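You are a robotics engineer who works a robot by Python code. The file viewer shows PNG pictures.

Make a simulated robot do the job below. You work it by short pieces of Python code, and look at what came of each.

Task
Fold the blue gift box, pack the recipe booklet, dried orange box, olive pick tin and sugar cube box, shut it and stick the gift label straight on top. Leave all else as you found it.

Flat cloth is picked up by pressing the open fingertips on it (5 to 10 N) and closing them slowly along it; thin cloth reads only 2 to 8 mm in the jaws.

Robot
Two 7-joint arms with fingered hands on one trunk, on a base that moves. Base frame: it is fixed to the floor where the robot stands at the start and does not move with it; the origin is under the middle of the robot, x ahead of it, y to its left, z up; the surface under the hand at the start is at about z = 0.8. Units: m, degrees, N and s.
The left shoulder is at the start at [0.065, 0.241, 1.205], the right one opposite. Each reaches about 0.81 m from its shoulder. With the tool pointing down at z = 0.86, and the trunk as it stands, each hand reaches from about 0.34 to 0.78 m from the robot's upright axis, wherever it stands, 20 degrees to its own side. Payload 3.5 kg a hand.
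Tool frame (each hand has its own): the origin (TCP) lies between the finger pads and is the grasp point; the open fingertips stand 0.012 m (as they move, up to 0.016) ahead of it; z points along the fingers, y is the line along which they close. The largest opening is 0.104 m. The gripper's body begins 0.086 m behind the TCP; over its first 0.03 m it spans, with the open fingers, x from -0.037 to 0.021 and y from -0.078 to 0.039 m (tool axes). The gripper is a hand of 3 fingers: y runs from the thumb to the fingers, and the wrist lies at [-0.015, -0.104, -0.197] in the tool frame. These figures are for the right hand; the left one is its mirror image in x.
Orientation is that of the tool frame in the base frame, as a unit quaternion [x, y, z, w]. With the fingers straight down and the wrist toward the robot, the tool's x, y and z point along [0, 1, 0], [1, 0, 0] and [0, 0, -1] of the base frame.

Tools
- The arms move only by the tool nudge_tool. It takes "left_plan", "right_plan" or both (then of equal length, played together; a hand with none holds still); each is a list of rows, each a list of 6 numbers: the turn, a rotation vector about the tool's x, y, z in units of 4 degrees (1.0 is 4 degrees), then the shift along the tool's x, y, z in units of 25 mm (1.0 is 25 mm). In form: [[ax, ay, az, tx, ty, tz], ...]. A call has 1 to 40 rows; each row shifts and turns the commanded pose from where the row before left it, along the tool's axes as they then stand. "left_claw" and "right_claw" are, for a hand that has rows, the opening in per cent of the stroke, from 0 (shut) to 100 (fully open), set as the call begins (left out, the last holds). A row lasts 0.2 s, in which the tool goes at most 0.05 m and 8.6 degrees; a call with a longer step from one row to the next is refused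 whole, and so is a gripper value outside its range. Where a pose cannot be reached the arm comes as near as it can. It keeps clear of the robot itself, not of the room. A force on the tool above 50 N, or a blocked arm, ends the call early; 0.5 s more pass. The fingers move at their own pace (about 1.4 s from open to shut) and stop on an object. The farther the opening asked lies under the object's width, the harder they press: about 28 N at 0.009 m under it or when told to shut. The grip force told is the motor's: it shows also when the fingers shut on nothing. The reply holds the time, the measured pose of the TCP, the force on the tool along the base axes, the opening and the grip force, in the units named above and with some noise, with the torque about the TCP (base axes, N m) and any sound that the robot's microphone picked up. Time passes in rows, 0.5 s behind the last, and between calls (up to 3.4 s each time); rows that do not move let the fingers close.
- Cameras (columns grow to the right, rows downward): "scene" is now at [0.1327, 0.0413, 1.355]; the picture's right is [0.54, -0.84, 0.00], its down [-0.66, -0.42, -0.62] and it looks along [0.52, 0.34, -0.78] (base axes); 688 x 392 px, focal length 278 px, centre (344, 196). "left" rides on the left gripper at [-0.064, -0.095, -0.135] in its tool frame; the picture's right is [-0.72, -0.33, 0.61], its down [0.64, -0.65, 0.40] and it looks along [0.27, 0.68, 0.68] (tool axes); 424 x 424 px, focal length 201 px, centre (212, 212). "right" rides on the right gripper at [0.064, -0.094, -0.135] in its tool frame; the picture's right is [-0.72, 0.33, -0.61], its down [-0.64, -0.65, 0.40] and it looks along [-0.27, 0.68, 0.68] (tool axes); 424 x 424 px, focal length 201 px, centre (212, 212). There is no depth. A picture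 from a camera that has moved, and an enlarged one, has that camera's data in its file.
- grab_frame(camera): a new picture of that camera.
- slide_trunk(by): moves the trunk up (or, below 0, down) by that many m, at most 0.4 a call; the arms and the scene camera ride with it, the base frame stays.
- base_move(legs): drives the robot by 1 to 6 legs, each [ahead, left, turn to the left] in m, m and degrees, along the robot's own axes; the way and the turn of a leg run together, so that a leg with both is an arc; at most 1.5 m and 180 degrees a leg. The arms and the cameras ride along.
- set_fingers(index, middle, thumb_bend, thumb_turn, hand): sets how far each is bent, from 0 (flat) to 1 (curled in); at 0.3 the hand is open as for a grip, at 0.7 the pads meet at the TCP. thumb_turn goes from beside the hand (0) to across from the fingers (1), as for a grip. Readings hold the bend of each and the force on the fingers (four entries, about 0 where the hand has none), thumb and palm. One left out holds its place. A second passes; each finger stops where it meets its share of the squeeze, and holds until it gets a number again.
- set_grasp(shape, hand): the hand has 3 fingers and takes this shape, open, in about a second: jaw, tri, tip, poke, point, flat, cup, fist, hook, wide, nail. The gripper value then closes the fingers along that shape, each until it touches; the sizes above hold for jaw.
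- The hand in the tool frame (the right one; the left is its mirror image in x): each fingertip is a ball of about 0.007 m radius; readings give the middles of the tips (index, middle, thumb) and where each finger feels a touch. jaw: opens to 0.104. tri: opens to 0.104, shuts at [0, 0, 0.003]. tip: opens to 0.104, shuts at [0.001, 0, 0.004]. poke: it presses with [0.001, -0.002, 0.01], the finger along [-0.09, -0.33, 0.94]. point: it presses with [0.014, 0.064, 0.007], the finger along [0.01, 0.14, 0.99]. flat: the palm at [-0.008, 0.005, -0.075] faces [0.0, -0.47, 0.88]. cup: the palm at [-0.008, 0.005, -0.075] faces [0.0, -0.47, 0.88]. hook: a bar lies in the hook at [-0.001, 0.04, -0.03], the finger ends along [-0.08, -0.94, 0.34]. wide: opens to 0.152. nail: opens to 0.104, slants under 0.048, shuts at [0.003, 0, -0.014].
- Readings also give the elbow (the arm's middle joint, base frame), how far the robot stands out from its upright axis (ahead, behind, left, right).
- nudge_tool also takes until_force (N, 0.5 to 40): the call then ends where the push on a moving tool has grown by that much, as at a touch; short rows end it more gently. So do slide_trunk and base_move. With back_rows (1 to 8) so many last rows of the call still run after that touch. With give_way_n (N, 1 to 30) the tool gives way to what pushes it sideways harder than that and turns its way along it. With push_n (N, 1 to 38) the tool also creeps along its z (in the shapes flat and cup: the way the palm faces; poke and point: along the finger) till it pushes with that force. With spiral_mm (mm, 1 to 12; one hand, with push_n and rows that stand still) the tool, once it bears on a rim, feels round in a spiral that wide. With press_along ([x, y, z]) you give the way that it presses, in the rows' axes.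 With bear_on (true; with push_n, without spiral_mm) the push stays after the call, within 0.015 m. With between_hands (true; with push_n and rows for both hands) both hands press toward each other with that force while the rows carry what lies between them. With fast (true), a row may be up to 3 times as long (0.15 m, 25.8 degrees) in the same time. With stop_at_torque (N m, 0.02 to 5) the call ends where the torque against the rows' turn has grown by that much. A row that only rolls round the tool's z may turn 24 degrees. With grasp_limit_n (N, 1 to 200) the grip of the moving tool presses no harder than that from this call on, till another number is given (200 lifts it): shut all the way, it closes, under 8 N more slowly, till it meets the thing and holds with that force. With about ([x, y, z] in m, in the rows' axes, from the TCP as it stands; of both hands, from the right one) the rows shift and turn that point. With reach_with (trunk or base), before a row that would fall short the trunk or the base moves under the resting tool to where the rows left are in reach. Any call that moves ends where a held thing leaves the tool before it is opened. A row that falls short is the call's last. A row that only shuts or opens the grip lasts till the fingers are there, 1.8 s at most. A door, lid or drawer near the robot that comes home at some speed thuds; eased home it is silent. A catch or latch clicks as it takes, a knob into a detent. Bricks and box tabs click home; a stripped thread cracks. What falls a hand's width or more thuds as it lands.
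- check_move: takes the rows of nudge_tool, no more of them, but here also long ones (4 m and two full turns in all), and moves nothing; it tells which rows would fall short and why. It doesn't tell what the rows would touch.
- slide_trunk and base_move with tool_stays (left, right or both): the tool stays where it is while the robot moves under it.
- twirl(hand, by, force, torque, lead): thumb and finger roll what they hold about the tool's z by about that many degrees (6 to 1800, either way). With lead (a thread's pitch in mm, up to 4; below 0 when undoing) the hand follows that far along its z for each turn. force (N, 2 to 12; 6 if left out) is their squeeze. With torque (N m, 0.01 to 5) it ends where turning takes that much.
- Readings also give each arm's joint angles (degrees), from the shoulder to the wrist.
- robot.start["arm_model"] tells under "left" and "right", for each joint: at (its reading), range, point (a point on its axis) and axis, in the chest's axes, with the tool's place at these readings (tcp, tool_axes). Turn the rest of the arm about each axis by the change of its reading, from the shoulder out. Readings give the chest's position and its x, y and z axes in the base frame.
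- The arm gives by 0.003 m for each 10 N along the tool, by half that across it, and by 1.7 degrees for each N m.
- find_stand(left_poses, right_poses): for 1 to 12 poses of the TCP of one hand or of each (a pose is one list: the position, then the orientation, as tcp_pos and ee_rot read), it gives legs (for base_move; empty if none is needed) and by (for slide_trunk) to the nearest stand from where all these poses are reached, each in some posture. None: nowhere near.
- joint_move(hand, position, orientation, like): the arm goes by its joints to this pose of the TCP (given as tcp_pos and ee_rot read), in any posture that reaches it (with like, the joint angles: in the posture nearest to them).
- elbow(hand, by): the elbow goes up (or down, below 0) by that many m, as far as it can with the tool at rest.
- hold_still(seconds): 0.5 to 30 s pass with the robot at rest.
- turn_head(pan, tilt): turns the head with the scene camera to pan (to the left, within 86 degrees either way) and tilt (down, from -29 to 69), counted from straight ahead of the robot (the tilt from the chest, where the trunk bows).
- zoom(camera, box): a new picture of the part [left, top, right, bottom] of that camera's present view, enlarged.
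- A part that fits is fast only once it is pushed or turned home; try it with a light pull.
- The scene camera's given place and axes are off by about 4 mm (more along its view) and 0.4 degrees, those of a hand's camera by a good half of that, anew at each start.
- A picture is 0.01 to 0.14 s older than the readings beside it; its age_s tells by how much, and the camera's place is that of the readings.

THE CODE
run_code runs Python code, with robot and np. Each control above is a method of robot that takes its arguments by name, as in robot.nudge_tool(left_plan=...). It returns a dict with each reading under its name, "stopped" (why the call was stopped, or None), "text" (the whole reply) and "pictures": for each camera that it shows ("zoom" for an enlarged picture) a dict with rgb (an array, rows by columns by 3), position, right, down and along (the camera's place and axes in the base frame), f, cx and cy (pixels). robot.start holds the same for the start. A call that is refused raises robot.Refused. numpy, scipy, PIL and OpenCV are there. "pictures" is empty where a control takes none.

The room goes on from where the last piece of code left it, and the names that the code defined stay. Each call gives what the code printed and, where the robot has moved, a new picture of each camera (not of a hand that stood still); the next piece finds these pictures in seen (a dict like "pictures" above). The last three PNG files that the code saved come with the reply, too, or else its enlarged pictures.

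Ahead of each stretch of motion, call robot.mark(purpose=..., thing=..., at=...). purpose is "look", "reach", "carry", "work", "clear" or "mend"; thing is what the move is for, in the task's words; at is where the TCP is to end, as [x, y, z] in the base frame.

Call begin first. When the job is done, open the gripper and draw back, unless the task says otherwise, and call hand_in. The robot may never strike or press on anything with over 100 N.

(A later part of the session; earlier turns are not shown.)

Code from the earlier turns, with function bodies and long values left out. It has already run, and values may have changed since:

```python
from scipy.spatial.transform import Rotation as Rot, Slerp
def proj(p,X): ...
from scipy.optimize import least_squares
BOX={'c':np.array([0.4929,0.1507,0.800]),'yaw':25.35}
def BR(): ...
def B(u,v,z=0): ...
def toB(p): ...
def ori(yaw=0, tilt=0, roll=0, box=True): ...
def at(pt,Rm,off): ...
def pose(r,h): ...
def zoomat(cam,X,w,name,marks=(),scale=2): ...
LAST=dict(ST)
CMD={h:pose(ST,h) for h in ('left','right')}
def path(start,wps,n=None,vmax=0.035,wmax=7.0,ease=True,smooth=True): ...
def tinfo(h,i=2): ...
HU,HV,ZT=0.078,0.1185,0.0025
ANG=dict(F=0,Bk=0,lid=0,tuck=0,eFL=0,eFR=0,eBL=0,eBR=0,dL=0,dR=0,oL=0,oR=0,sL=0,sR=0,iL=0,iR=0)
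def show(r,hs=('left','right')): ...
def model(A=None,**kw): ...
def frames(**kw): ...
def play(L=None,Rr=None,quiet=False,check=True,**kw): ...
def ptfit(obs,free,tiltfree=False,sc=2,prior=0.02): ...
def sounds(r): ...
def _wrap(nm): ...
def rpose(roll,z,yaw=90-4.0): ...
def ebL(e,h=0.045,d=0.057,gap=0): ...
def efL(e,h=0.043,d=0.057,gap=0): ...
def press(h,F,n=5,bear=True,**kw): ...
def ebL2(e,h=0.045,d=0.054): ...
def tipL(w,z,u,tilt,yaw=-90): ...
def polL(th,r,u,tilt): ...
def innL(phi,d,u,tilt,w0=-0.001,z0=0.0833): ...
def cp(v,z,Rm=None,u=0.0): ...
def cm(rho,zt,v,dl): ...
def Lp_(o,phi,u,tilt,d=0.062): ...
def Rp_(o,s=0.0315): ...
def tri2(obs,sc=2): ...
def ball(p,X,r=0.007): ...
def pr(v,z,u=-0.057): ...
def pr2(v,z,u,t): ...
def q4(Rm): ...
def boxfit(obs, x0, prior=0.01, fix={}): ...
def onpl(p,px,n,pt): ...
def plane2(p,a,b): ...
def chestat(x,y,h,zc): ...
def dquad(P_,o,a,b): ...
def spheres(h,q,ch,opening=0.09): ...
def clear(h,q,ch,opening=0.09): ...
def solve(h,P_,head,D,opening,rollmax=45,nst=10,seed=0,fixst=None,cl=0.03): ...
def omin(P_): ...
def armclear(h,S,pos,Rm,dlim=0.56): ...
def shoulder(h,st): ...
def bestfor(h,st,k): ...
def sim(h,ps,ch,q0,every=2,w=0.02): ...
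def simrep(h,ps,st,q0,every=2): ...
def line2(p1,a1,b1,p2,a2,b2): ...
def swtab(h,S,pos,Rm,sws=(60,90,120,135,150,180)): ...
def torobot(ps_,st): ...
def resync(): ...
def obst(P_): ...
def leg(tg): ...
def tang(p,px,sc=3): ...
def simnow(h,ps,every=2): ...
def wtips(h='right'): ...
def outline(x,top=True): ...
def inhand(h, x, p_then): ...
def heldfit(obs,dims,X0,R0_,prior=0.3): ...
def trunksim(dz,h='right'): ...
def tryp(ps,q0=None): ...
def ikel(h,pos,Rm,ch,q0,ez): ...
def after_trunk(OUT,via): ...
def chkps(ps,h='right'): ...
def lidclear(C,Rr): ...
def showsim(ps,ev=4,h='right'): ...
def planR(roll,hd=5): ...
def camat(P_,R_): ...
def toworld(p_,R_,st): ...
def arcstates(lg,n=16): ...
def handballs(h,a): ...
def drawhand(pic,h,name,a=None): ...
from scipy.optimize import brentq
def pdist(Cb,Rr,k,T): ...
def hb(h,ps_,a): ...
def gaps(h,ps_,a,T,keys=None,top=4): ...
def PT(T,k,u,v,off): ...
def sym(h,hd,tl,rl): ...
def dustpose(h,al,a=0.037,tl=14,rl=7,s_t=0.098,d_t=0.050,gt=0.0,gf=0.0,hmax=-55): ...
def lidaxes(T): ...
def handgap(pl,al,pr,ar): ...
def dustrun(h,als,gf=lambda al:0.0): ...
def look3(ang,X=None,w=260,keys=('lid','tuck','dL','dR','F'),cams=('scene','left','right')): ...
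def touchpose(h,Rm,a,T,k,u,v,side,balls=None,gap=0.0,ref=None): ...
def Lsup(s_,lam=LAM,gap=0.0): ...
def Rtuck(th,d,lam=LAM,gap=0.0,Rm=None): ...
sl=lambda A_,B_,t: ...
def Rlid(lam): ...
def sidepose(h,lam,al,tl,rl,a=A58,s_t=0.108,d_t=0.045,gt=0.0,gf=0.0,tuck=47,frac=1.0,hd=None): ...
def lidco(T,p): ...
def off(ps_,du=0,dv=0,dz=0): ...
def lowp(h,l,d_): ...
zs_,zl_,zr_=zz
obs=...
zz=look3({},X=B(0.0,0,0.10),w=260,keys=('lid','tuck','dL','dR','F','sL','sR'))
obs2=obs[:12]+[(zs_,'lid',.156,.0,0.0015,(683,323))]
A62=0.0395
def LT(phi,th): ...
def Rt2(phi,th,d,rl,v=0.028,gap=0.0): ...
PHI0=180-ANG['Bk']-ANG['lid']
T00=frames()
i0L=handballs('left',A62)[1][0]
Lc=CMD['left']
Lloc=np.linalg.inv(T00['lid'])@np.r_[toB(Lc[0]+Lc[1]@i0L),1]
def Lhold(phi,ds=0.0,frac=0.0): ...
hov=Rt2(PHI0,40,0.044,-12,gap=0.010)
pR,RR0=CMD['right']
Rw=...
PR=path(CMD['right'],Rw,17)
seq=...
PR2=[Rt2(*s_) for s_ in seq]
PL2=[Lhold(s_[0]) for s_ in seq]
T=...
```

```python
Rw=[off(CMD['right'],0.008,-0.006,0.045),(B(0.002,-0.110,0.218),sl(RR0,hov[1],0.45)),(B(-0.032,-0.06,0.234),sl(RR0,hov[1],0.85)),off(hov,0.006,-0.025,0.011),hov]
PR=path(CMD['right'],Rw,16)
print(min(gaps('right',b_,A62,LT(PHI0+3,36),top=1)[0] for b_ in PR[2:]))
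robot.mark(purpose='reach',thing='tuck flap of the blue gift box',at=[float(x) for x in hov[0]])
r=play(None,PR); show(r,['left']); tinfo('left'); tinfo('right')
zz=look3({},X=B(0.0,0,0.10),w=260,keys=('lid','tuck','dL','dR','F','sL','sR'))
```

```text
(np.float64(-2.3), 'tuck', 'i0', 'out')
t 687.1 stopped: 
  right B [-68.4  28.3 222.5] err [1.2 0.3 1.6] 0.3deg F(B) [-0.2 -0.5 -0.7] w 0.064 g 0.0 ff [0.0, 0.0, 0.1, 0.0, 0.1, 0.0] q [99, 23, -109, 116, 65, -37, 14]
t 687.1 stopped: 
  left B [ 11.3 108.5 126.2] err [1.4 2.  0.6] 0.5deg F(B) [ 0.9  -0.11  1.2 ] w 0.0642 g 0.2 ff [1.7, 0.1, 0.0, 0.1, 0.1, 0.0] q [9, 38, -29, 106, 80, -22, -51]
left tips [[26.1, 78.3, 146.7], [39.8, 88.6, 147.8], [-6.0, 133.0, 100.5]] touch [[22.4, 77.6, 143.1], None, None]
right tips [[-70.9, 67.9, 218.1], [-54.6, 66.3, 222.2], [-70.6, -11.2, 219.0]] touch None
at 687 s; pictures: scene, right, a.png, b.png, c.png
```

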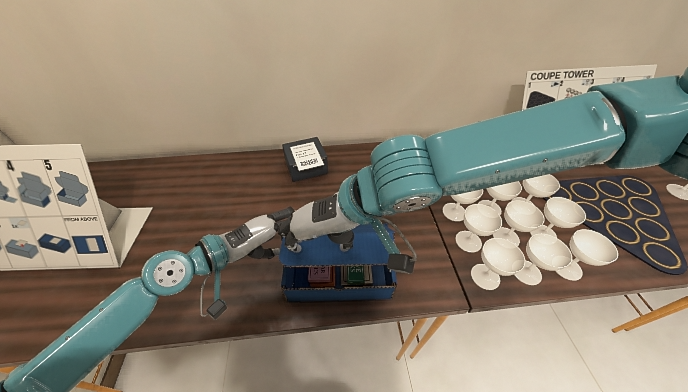

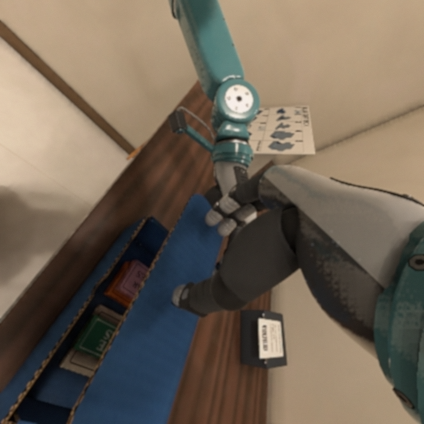

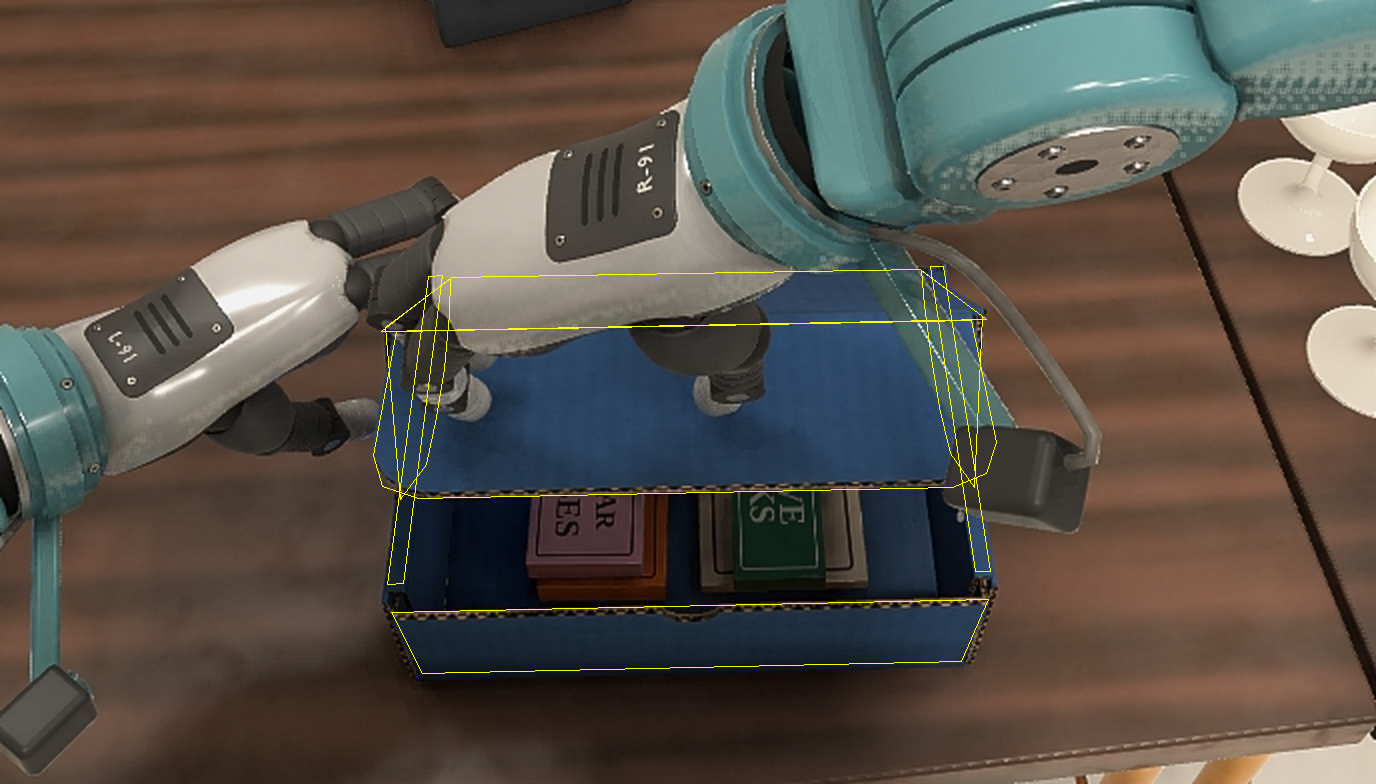

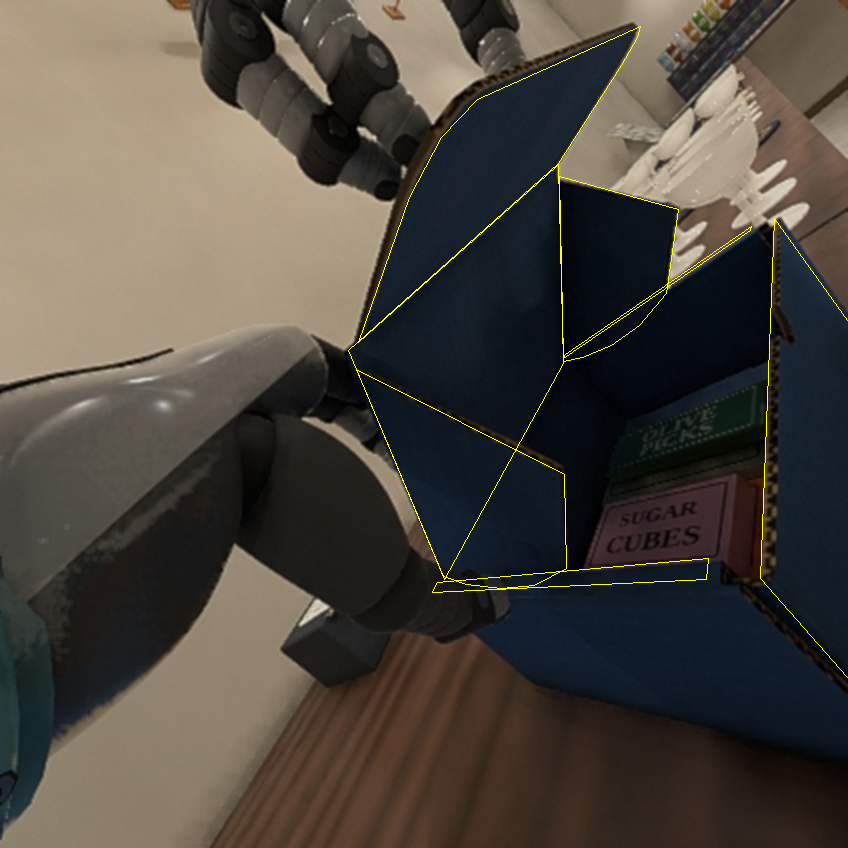

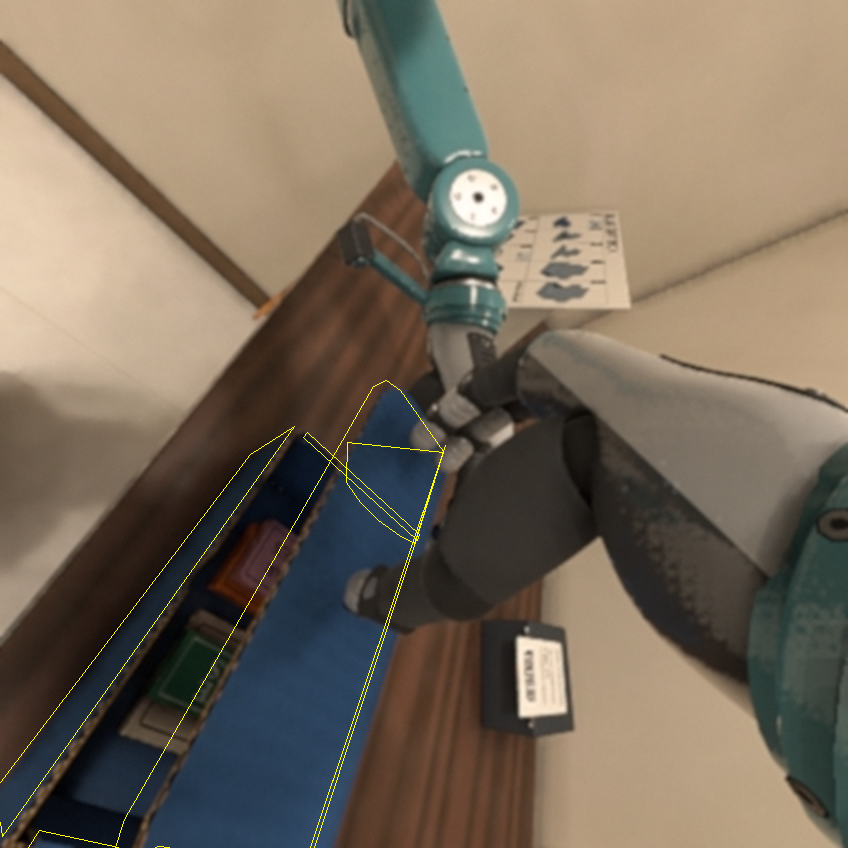

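```python
ZLAB3=zoomat('right',np.array([0.80,-0.01,0.87]),90,'c0.png')
def Lhold(phi,ds=0.0,up=None):
    T=LT(phi,40); q=Lloc.copy(); q[0]+=ds
    up=min(1,(PHI0-phi)/14)*9 if up is None else up
    Rm=BR()@Rot.from_euler('x',up,degrees=True).as_matrix()@BR().T@Lc[1]
    return at(B(*(T['lid']@q)[:3]),Rm,i0L)
for ph in(40,34,22,0): print(ph,gaps('left',Lhold(ph),A62,LT(ph,100),top=3))
k=8
PR=[(0.45*CMD['right'][0]+0.55*PR2[0][0],PR2[0][1])]+PR2[:k]; PL=[CMD['left']]+[Lhold(s_[0]) for s_ in seq[:k]]
print(min(handgap(a_,A62,b_,A62) for a_,b_ in zip(PL,PR)))
robot.mark(purpose='work',thing='tuck flap and lid of the blue gift box (tuck in and shut)',at=[float(x) for x in PR2[-1][0]])
r=play(PL,PR); tinfo('left'); tinfo('right')
zz=look3(dict(lid=180-ANG['Bk']-34,tuck=104),X=B(0.0,0,0.10),w=260,keys=('lid','tuck','dL','dR','F','sL','sR'))
```

```text
40 [(np.float64(-0.5), 'lid', 'i0', 'out'), (np.float64(12.7), 'oL', 't0', 'out'), (np.float64(17.1), 'dL', 't0', 'out')]
34 [(np.float64(-0.5), 'lid', 'i0', 'out'), (np.float64(13.5), 'oL', 't0', 'out'), (np.float64(19.0), 'iL', 't0', 'in')]
22 [(np.float64(-0.5), 'lid', 'i0', 'out'), (np.float64(10.8), 'oL', 't0', 'out'), (np.float64(17.0), 'iL', 't0', 'in')]
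0 [(np.float64(-0.5), 'lid', 'i0', 'out'), (np.float64(10.8), 'oL', 't0', 'out'), (np.float64(16.8), 'dL', 'm0', 'in')]
0.04005334569632855
t 689.3 stopped: 
  left B [ -3.8 110.1 118.1] err [-0.   0.8  0.8] 0.2deg F(B) [ 0.49 -1.1   0.3 ] w 0.064 g 0.1 ff [0.1, 0.1, 0.0, 0.0, 0.1, 0.0] q [6, 37, -27, 112, 59, -29, -38]
  right B [-85.   28.4 135.2] err [-0.3  0.4  1.1] 0.2deg F(B) [-2.21 -0.68  2.7 ] w 0.0641 g 0.0 ff [0.1, 3.1, 0.0, 0.1, 0.0, 0.0] q [78, 22, -111, 121, 16, -51, 29]
left tips [[10.9, 77.0, 133.8], [24.5, 86.9, 136.5], [-21.0, 138.2, 96.3]] touch None
right tips [[-86.2, 67.9, 129.5], [-71.5, 66.7, 138.2], [-85.9, -12.9, 131.8]] touch [None, [-63.3, 66.7, 132.8], None]
at 689 s; pictures: scene, right, left, a.png, b.png, c.png
```

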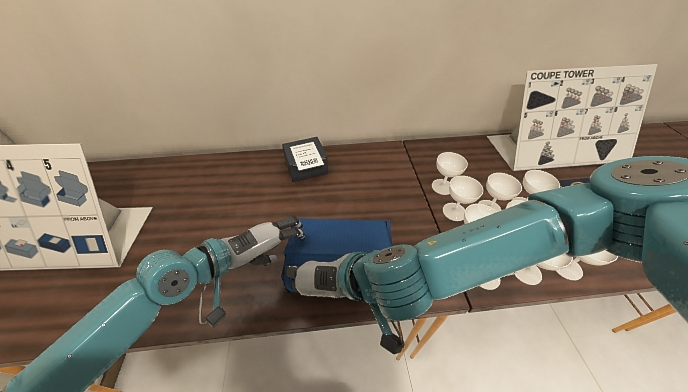

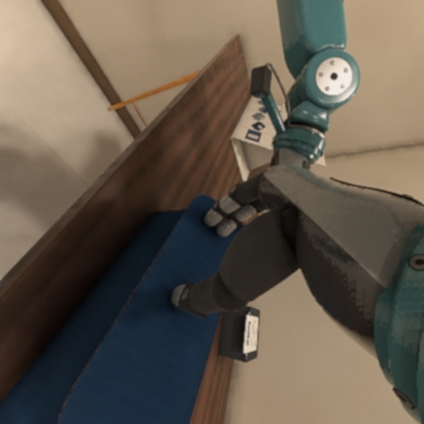

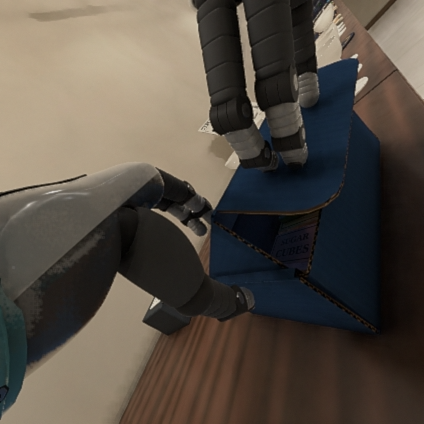

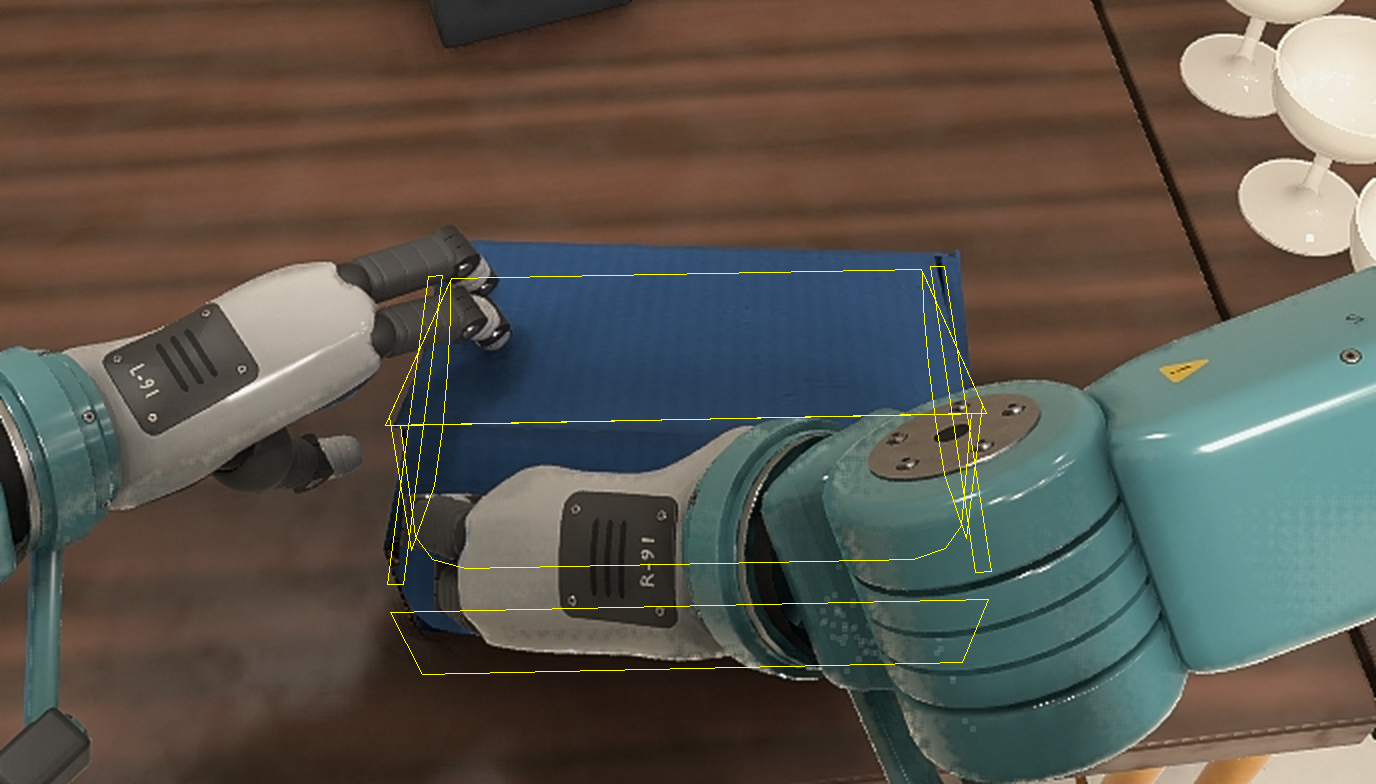

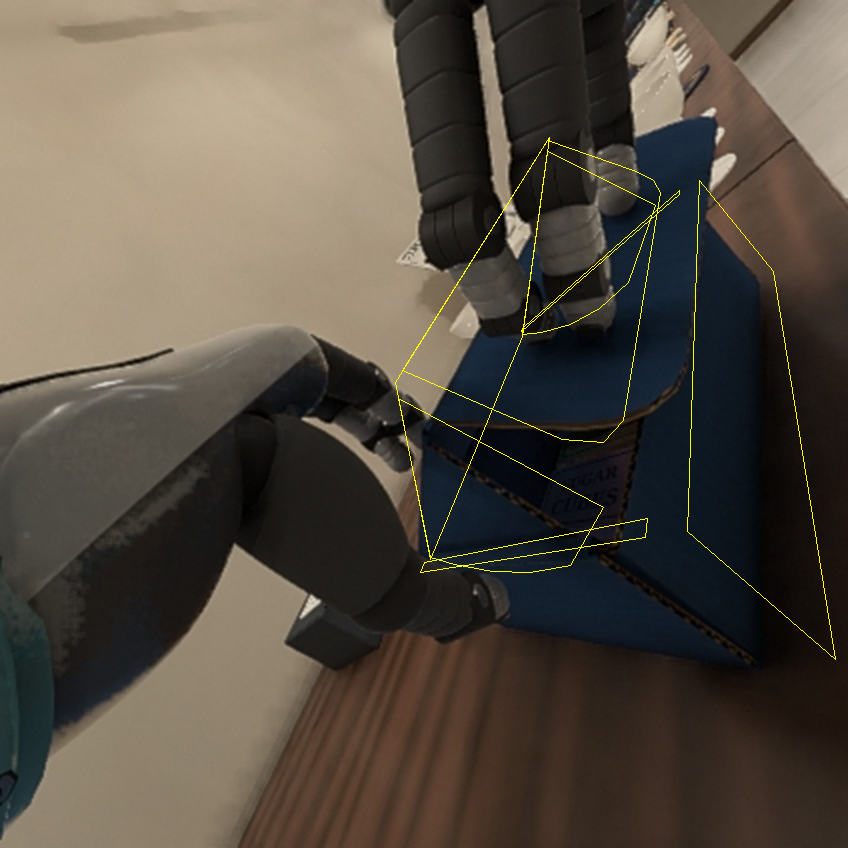

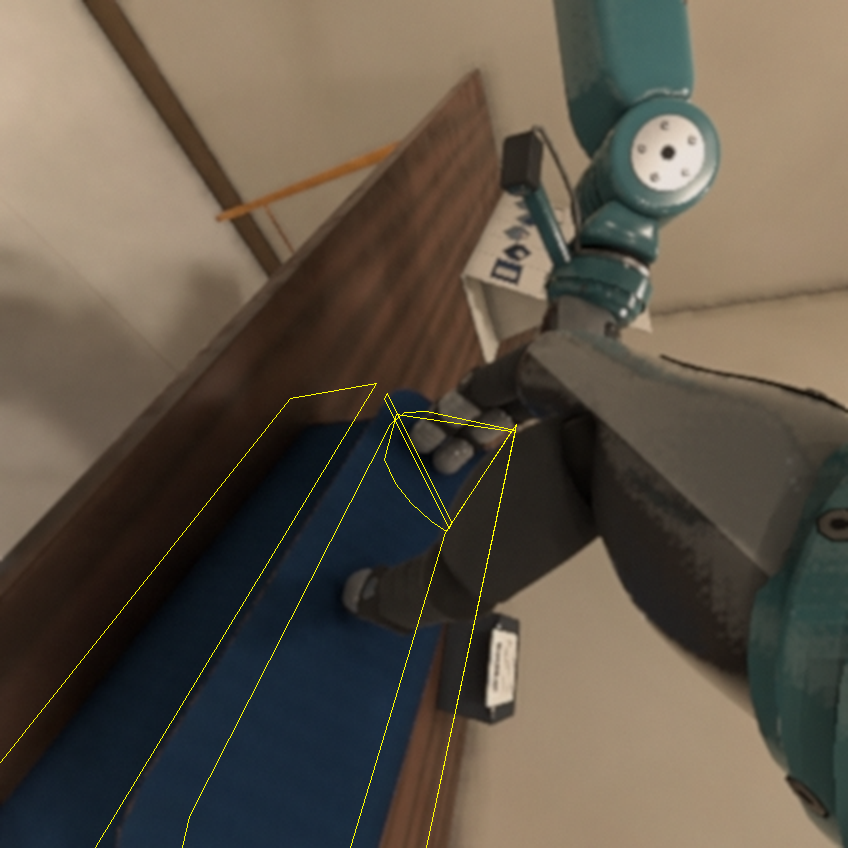

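```python
zs_,zl_,zr_=zz
BOX['c'][0]+=0.018; BOX['yaw']=-2; ANG['lid']=66; ANG['tuck']=65; ANG['Bk']=88; ANG['F']=86.5
zA=zoomat('left',B(-0.07,0.1,0.09),200,'a.png'); zB=zoomat('scene',B(0.0,0.0,0.08),200,'b.png')
obs=[(zs_,'lid',.156,-.1083,0.0015,(935,252)),(zs_,'F',-.078,.1164,0.0015,(417,629)),(zs_,'F',-.156,.1164,0.0,(390,552)),
(zl_,'lid',.3085,.1083,0,(424,428)),(zl_,'F',-.156,.1164,0,(614,550)),(zl_,'F',-.078,.1164,0.0015,(760,664)),(zl_,'F',-.078,-.1164,0.0015,(762,287)),(zl_,'tuck',.379,-.090,0,(717,121)),(zl_,'tuck',.379,.086,0,(685,380))]
ptfit(obs,['x','y','yaw','lid','tuck','Bk','F'],prior=0.3)
T=frames(); print('phi',180-ANG['Bk']-ANG['lid'])
def tuckco(T,p):
    L=np.linalg.inv(T['tuck'])@np.r_[toB(p),1]; return np.round(np.array([L[0]-.3085,L[1],ZT-L[2]])*1000,1)
pr=pose(LAST,'right'); print([tuckco(T,p) for p in np.array(LAST['right_fingertips'])@pr[1].T+pr[0]],tuckco(T,pr[0]+pr[1]@np.array(LAST['right_touch'][1])),LAST['right_touch'])
m=model(); zoomat('left',B(-0.07,0.1,0.09),424,'c.png',[m[k] for k in('lid','tuck','dL','F','sL','oL')]); zoomat('scene',B(0.0,0.0,0.08),200,'b.png',[m[k] for k in('lid','tuck','F','sL','sR')]);
```

```text
{'x': 467.6, 'y': -111.1, 'yaw': -2.7, 'lid': 59.0, 'tuck': 61.8, 'Bk': 94.5, 'F': 86.8} res [-4, 3, 4, -1, 0, 3, 1, 1, -2, 2, 3, -2, -2, -5, 0, -1, -1, 1]
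phi 26.5037559626901
[array([44.2, 63.4,  8.3]), array([27.2, 63. ,  6.9]), array([ 39.1, -17.3,   7.5])] [23.6 63.4 -2.2] [None, [-0.0156, 0.0393, 0.0125], None]
at 689 s; pictures: a.png, c.png, b.png
```

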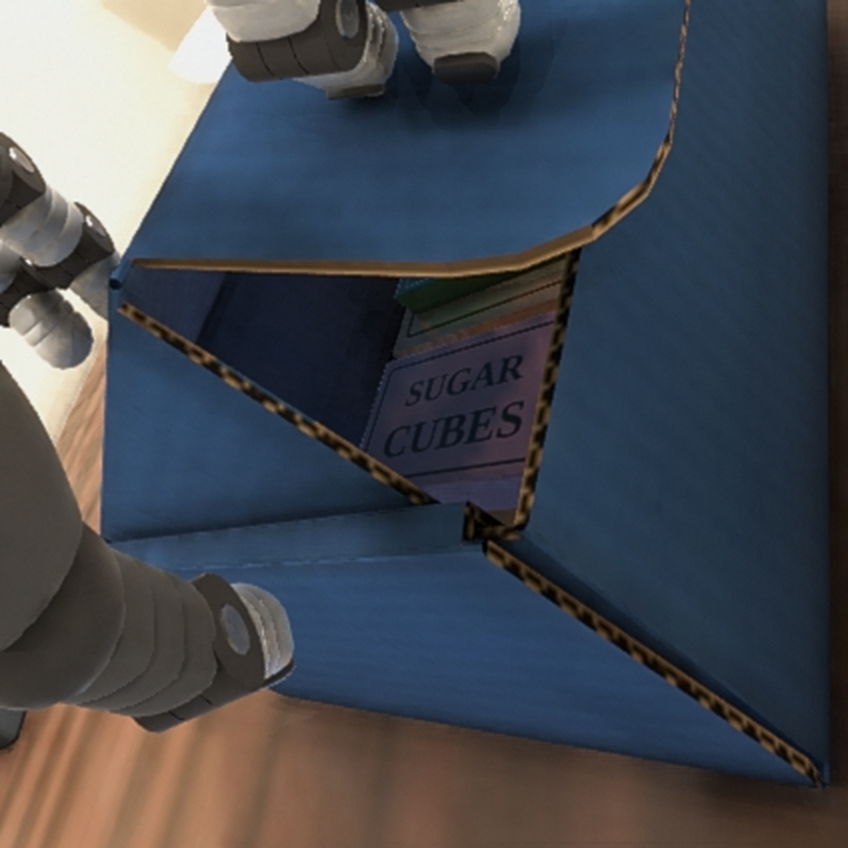

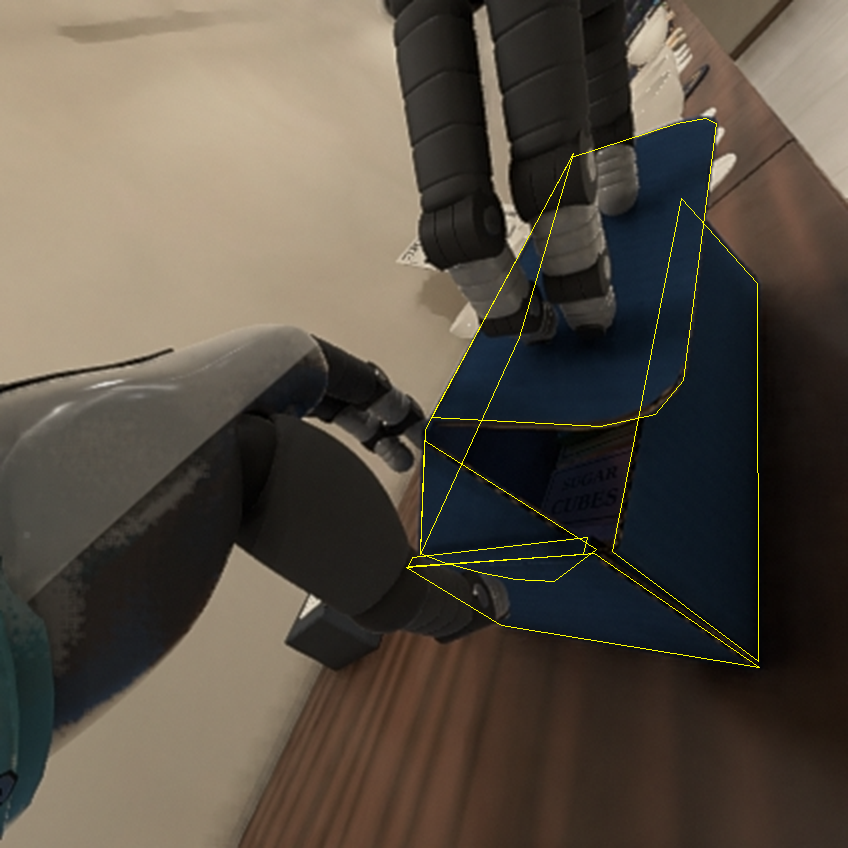

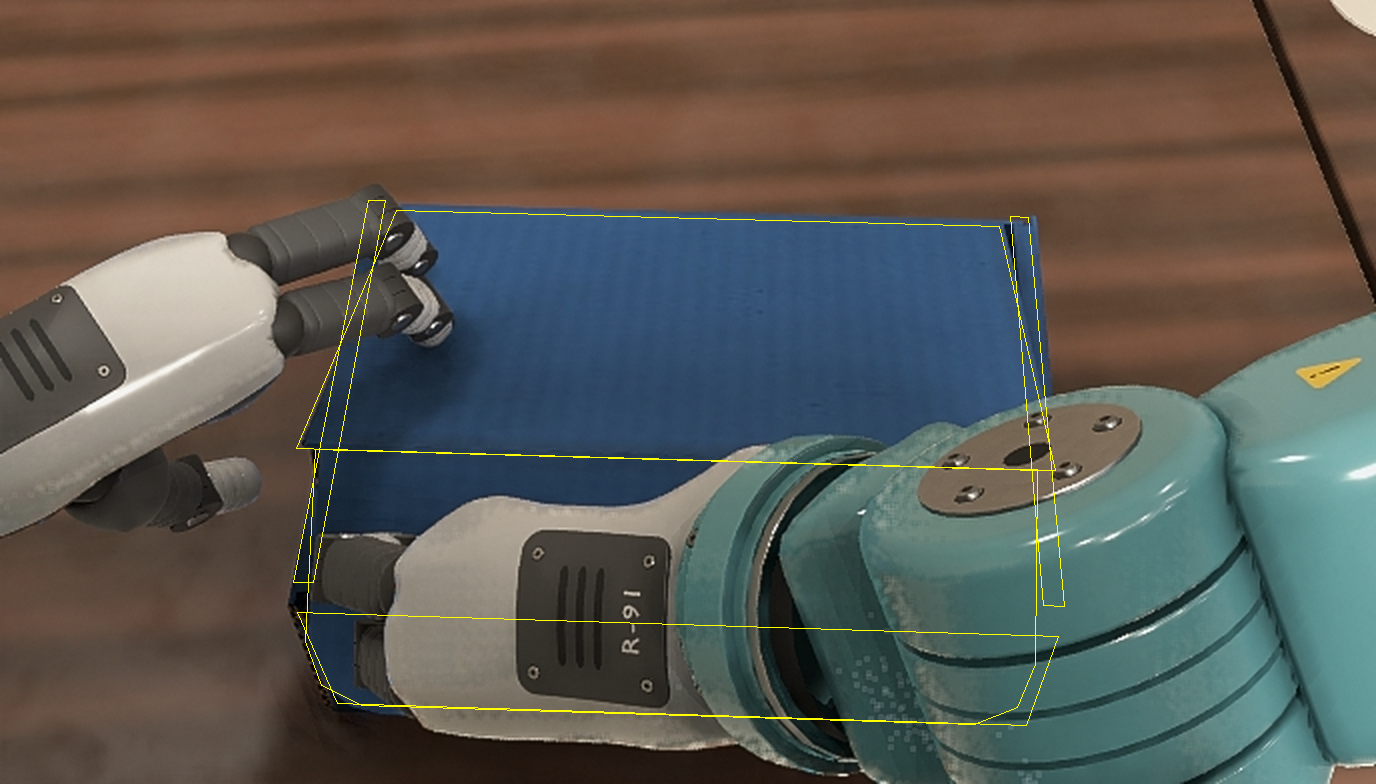

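```python
_hb0=handballs
def handballs(h,a):
    N,C,Rr=_hb0(h,a); s=1 if h=='left' else -1; N=list(N); ex=[]
    for nm,x,y,z in(('tn',0,-a-.003,.011),('in',-.0065*s,a+.001,.0118),('mn',.011*s,a+.001,.0118)):
        for j,dx in enumerate((-.003,.003)): N.append(nm+str(j)); ex.append((x+dx,y,z))
    return N,np.r_[C,np.array(ex)],np.r_[Rr,np.full(6,.0012)]
# refit with the back wall bounded and the touch as a constraint
ANG['Bk']=92.5
pr=pose(LAST,'right'); tp=pr[0]+pr[1]@np.array(LAST['right_touch'][1])
def ff(x):
    BOX['c'][0]=x[0]/1000; BOX['c'][1]=x[1]/1000; BOX['yaw']=x[2]; ANG['lid']=x[3]; ANG['tuck']=x[4]; ANG['F']=x[5]; T=frames(); out=[]
    for p,pan,u,v,o,px in obs: out+=list(proj(p,PT(T,pan,u,v,o))*2-np.array(px))
    L=np.linalg.inv(T['tuck'])@np.r_[toB(tp),1]; out.append(((ZT-L[2])*1000-1.3)*3); out.append((x[5]-87)*1)
    return out
s_=least_squares(ff,[467.6,-111,-2.7,61,62,87],loss='soft_l1',f_scale=3); ff(s_.x); print(np.round(s_.x,1),np.round(s_.fun))
T00=frames(); PHI1=180-ANG['Bk']-ANG['lid']; TH1=ANG['tuck']; print(PHI1,TH1,gaps('right',pr,A62,T00,top=3))
tb=[tuckco(T00,p) for p in np.array(LAST['right_fingertips'])@pr[1].T+pr[0]]; print(tb)
TB=('t0','t1','tn0','tn1')
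def Rt3(phi,th,d,Rm,v=None,gap=0.0): return touchpose('right',Rm,A62,LT(phi,th),'tuck',.3085+d,tb[2][1]/1000 if v is None else v,1,gap=gap,balls=TB,ref='t0')
RS=ori(22,27,-5); RR0=CMD['right'][1]; D1=tb[2][0]/1000
mid=ori(62,24,-22)
Rs=[r_[1] for r_ in path((np.zeros(3),RR0),[(np.zeros(3),mid),(np.zeros(3),RS)],16)]
PR=[Rt3(PHI1,TH1,D1,Rm) for Rm in Rs]
RL2=ori(-85.5,0,14)
def Lback(gap,z=0.066,v=0.008):
    N,C,Rr=handballs('left',A62)
    def g(u): 
        ps_=(B(u,v,z+0.003),RL2); _,Cb,_=hb('left',ps_,A62); return min(pdist(Cb,Rr,k,T00)[0].min() for k in('Bk','lid'))-gap
    us=np.arange(0.13,0.07,-0.001)
    for a_,b_ in zip(us[:-1],us[1:]):
        if g(b_)<0: return (B(brentq(g,b_,a_),v,z+0.003),RL2)
lb=Lback(0.001); RL0=CMD['left'][1]
Lw=[(B(0.005,0.110,0.145),sl(RL0,RL2,0.2)),(B(0.06,0.07,0.145),sl(RL0,RL2,0.65)),(B(0.103,0.018,0.108),RL2),off(lb,0.010,0,0.010),lb]
PL=path(CMD['left'],Lw,16)
for i,(a_,b_) in enumerate(zip(PL,PR)):
    N,Cb,Rr=hb('right',b_,A62); m_=np.array([n not in TB for n in N]); go_=min(pdist(Cb[m_],Rr[m_],k,T00)[0].min() for k in('lid','tuck'))
    print(i,np.round(toB(a_[0]),3),gaps('left',a_,A62,T00,top=1),np.round(toB(b_[0]),3),round(go_*1000,1),round(handgap(a_,A62,b_,A62)*1000))
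print(chkps(PL,'left'),chkps(PR,'right')); showsim(PL,5,'left'); showsim(PR,5,'right')
```

```text
[ 467.2 -111.6   -2.9   61.8   59.4   86.8] [-3. -0.  4. -1.  1.  3.  4.  5. -2.  1.  3. -3. -1. -6.  1. -1. -3.  2.
 -5. -0.]
25.678036313165535 59.4380219387536 [(np.float64(-1.2), 'tuck', 'tn0', 'out'), (np.float64(21.1), 'lid', 'm0', 'in'), (np.float64(44.4), 'F', 'tn1', 'out')]
[array([44.7, 63.5,  9.4]), array([27.7, 63.1,  8.5]), array([ 39.3, -17.2,   8.6])]
0 [-0.019  0.11   0.124] [(np.float64(10.9), 'lid', 'i0', 'out')] [-0.102  0.023  0.138] 0.8 51
1 [-0.008  0.11   0.137] [(np.float64(22.5), 'dL', 't0', 'out')] [-0.101  0.023  0.14 ] 2.5 61
2 [0.004 0.11  0.145] [(np.float64(24.3), 'dL', 't0', 'out')] [-0.098  0.022  0.143] 4.4 68
3 [0.015 0.108 0.145] [(np.float64(25.1), 'dL', 't0', 'out')] [-0.096  0.021  0.146] 6.1 71
4 [0.025 0.102 0.145] [(np.float64(23.8), 'dL', 't0', 'out')] [-0.094  0.02   0.148] 7.9 73
5 [0.036 0.094 0.145] [(np.float64(22.5), 'lid', 't0', 'out')] [-0.092  0.019  0.151] 10.2 75
6 [0.045 0.084 0.145] [(np.float64(21.8), 'lid', 'tn0', 'out')] [-0.09   0.017  0.152] 11.6 77
7 [0.055 0.074 0.145] [(np.float64(24.8), 'lid', 'tn0', 'out')] [-0.087  0.015  0.153] 9.9 77
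8 [0.066 0.064 0.144] [(np.float64(30.5), 'lid', 'tn0', 'out')] [-0.084  0.014  0.154] 9.0 79
9 [0.079 0.052 0.139] [(np.float64(33.2), 'lid', 'tn0', 'out')] [-0.081  0.012  0.154] 10.0 75
10 [0.091 0.038 0.129] [(np.float64(32.3), 'lid', 'tn0', 'out')] [-0.079  0.009  0.154] 12.9 70
11 [0.1   0.025 0.118] [(np.float64(29.3), 'lid', 'tn0', 'out')] [-0.076  0.007  0.155] 15.4 67
12 [0.103 0.016 0.105] [(np.float64(24.7), 'lid', 'i0', 'out')] [-0.074  0.004  0.155] 17.8 64
13 [0.103 0.009 0.087] [(np.float64(17.3), 'Bk', 't0', 'out')] [-0.072  0.001  0.155] 19.8 57
14 [0.1   0.008 0.074] [(np.float64(9.1), 'Bk', 't1', 'out')] [-0.071 -0.001  0.155] 21.2 55
15 [0.093 0.008 0.069] [(np.float64(1.0), 'Bk', 't1', 'out')] [-0.07  -0.002  0.155] 21.9 53
every row is in reach every row is in reach
    [ 0.45 -0.    0.92] [  9  37 -27 112  59 -32 -37] [0.1  0.29 1.04] [0.33 0.15 1.04] 0 23 thumb
    [ 0.51 -0.02  0.94] [ 31  33 -36 100  64 -51 -44] [0.19 0.27 1.06] [0.43 0.12 1.1 ] 0 40 thumb
    [ 0.56 -0.08  0.93] [ 51  17 -47  73  66 -61 -56] [0.28 0.19 1.1 ] [0.51 0.04 1.12] 0 59 thumb
    [ 0.56 -0.11  0.87] [ 54   9 -55  56  68 -55 -65] [0.29 0.14 1.1 ] [ 0.52 -0.    1.06] 0 7 thumb
worst (np.float64(0.007), 'thumb', 15)
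    [ 0.37 -0.08  0.94] [  75   24 -108  122   15  -52   28] [ 0.31 -0.46  1.18] [ 0.27 -0.19  1.11] 0 33 thumb
    [ 0.38 -0.09  0.95] [ 53  33 -92 125  -5 -51  37] [ 0.25 -0.5   1.11] [ 0.26 -0.22  1.09] 0 33 thumb
    [ 0.39 -0.1   0.95] [ 38  28 -81 125 -17 -65  49] [ 0.2  -0.48  1.06] [ 0.24 -0.2   1.08] 0 32 thumb
    [ 0.4  -0.11  0.95] [ 28  21 -73 123 -26 -77  56] [ 0.17 -0.44  1.02] [ 0.23 -0.17  1.08] 0 31 thumb
worst (np.float64(0.031), 'thumb', 13)
at 689 s; pictures: scene
```

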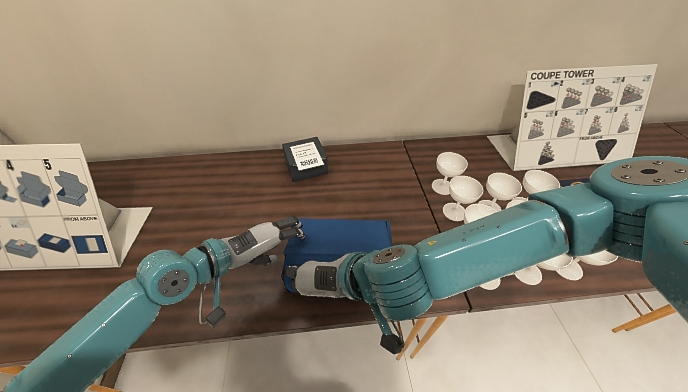

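```python
RS=ori(28,26,-6)
Rs=[r_[1] for r_ in path((np.zeros(3),RR0),[(np.zeros(3),ori(64,24,-22)),(np.zeros(3),RS)],15)]
PR=[Rt3(PHI1,TH1,D1,Rm,gap=-0.0007) for Rm in Rs]; PL=path(CMD['left'],Lw,15)
seq=[(26,68),(27,77),(29,86),(31,94),(32,101),(31,107),(28,109),(24,107),(20,103)]
PR3=[Rt3(ph,th,D1,RS) for ph,th in seq]
for (ph,th),b_ in zip(seq,PR3):
    T=LT(ph,th); N,Cb,Rr=hb('right',b_,A62); m_=np.array([n not in TB for n in N]); go_=min((round(pdist(Cb[m_],Rr[m_],k,T)[0].min()*1000,1),k) for k in('lid','tuck'))
    print(ph,th,'tip',np.round(toB(PT(T,'tuck',.379,0,0))[[0,2]],3),np.round(toB(b_[0]),3),go_,gaps('right',b_,A62,T,keys=['F']),gaps('left',lb,A62,T,keys=['lid','dL']),round(handgap(lb,A62,b_,A62)*1000))
print(chkps(PR+PR3,'right'))
robot.mark(purpose='mend',thing='blue gift box (it slid back: brace its back wall)',at=[float(x) for x in lb[0]])
r=play(PL,PR); tinfo('left'); tinfo('right')
zz=look3({},X=B(0.0,0,0.10),w=260,keys=('lid','tuck','F','sL','sR','Bk'))
```

```text
26 68 tip [-0.115  0.1  ] [-0.069  0.001  0.149] (np.float64(15.1), 'lid') [(np.float64(41.3), 'F', 'tn0', 'out')] [(np.float64(1.9), 'lid', 't1', 'out'), (np.float64(35.9), 'dL', 'cam', 'in')] 48
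27 77 tip [-0.107  0.096] [-0.064  0.001  0.146] (np.float64(12.2), 'lid') [(np.float64(37.6), 'F', 'tn0', 'out')] [(np.float64(1.9), 'lid', 't1', 'out'), (np.float64(33.9), 'dL', 'cam', 'in')] 46
29 86 tip [-0.097  0.095] [-0.058  0.001  0.147] (np.float64(10.9), 'lid') [(np.float64(37.0), 'F', 'tn1', 'out')] [(np.float64(1.8), 'lid', 't1', 'out'), (np.float64(29.7), 'dL', 'cam', 'in')] 44
31 94 tip [-0.088  0.096] [-0.052  0.001  0.148] (np.float64(10.8), 'lid') [(np.float64(38.1), 'F', 'tn1', 'in')] [(np.float64(1.8), 'lid', 't1', 'out'), (np.float64(25.4), 'dL', 'cam', 'in')] 42
32 101 tip [-0.08   0.095] [-0.047  0.001  0.148] (np.float64(11.0), 'lid') [(np.float64(38.0), 'F', 'tn1', 'in')] [(np.float64(1.8), 'lid', 't1', 'out'), (np.float64(23.3), 'dL', 'cam', 'in')] 41
31 107 tip [-0.073  0.091] [-0.044  0.001  0.143] (np.float64(10.5), 'lid') [(np.float64(33.7), 'F', 'tn1', 'in')] [(np.float64(1.8), 'lid', 't1', 'out'), (np.float64(25.4), 'dL', 'cam', 'in')] 42
28 109 tip [-0.071  0.082] [-0.045  0.001  0.135] (np.float64(8.7), 'lid') [(np.float64(25.4), 'F', 'tn1', 'in')] [(np.float64(1.9), 'lid', 't1', 'out'), (np.float64(31.8), 'dL', 'cam', 'in')] 43
24 107 tip [-0.073  0.072] [-0.048  0.001  0.125] (np.float64(5.9), 'lid') [(np.float64(14.8), 'F', 'tn1', 'in')] [(np.float64(2.0), 'lid', 't1', 'out'), (np.float64(40.1), 'dL', 'cam', 'in')] 45
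20 103 tip [-0.077  0.063] [-0.052  0.001  0.115] (np.float64(2.8), 'lid') [(np.float64(4.7), 'F', 'tn1', 'in')] [(np.float64(2.1), 'lid', 't1', 'out'), (np.float64(46.1), 'dL', 't1', 'in')] 48
every row is in reach
t 692.9 stopped: 
  left B [94.1  8.9 69.2] err [1.5 0.9 0.2] 0.6deg F(B) [ 1.31 -0.13  0.2 ] w 0.064 g 0.0 ff [0.0, 0.0, 0.0, 0.1, 0.0, 0.0] q [52, 8, -50, 56, 65, -57, -66]
  right B [-70.    1.  154.4] err [ 1.2 -0.2  0.9] 0.3deg F(B) [-1.39 -0.17  1.8 ] w 0.064 g 0.0 ff [0.0, 0.0, 0.0, 0.1, 1.0, 0.0] q [45, 25, -87, 124, -18, -78, 68]
left tips [[92.5, -30.2, 64.7], [109.2, -29.1, 68.3], [91.2, 48.2, 66.8]] touch None
right tips [[-40.6, 24.7, 167.3], [-32.9, 11.5, 169.1], [-101.4, -16.5, 133.9]] touch [None, None, [-96.5, -22.4, 126.1]]
at 693 s; pictures: scene, right, left, a.png, b.png, c.png
```

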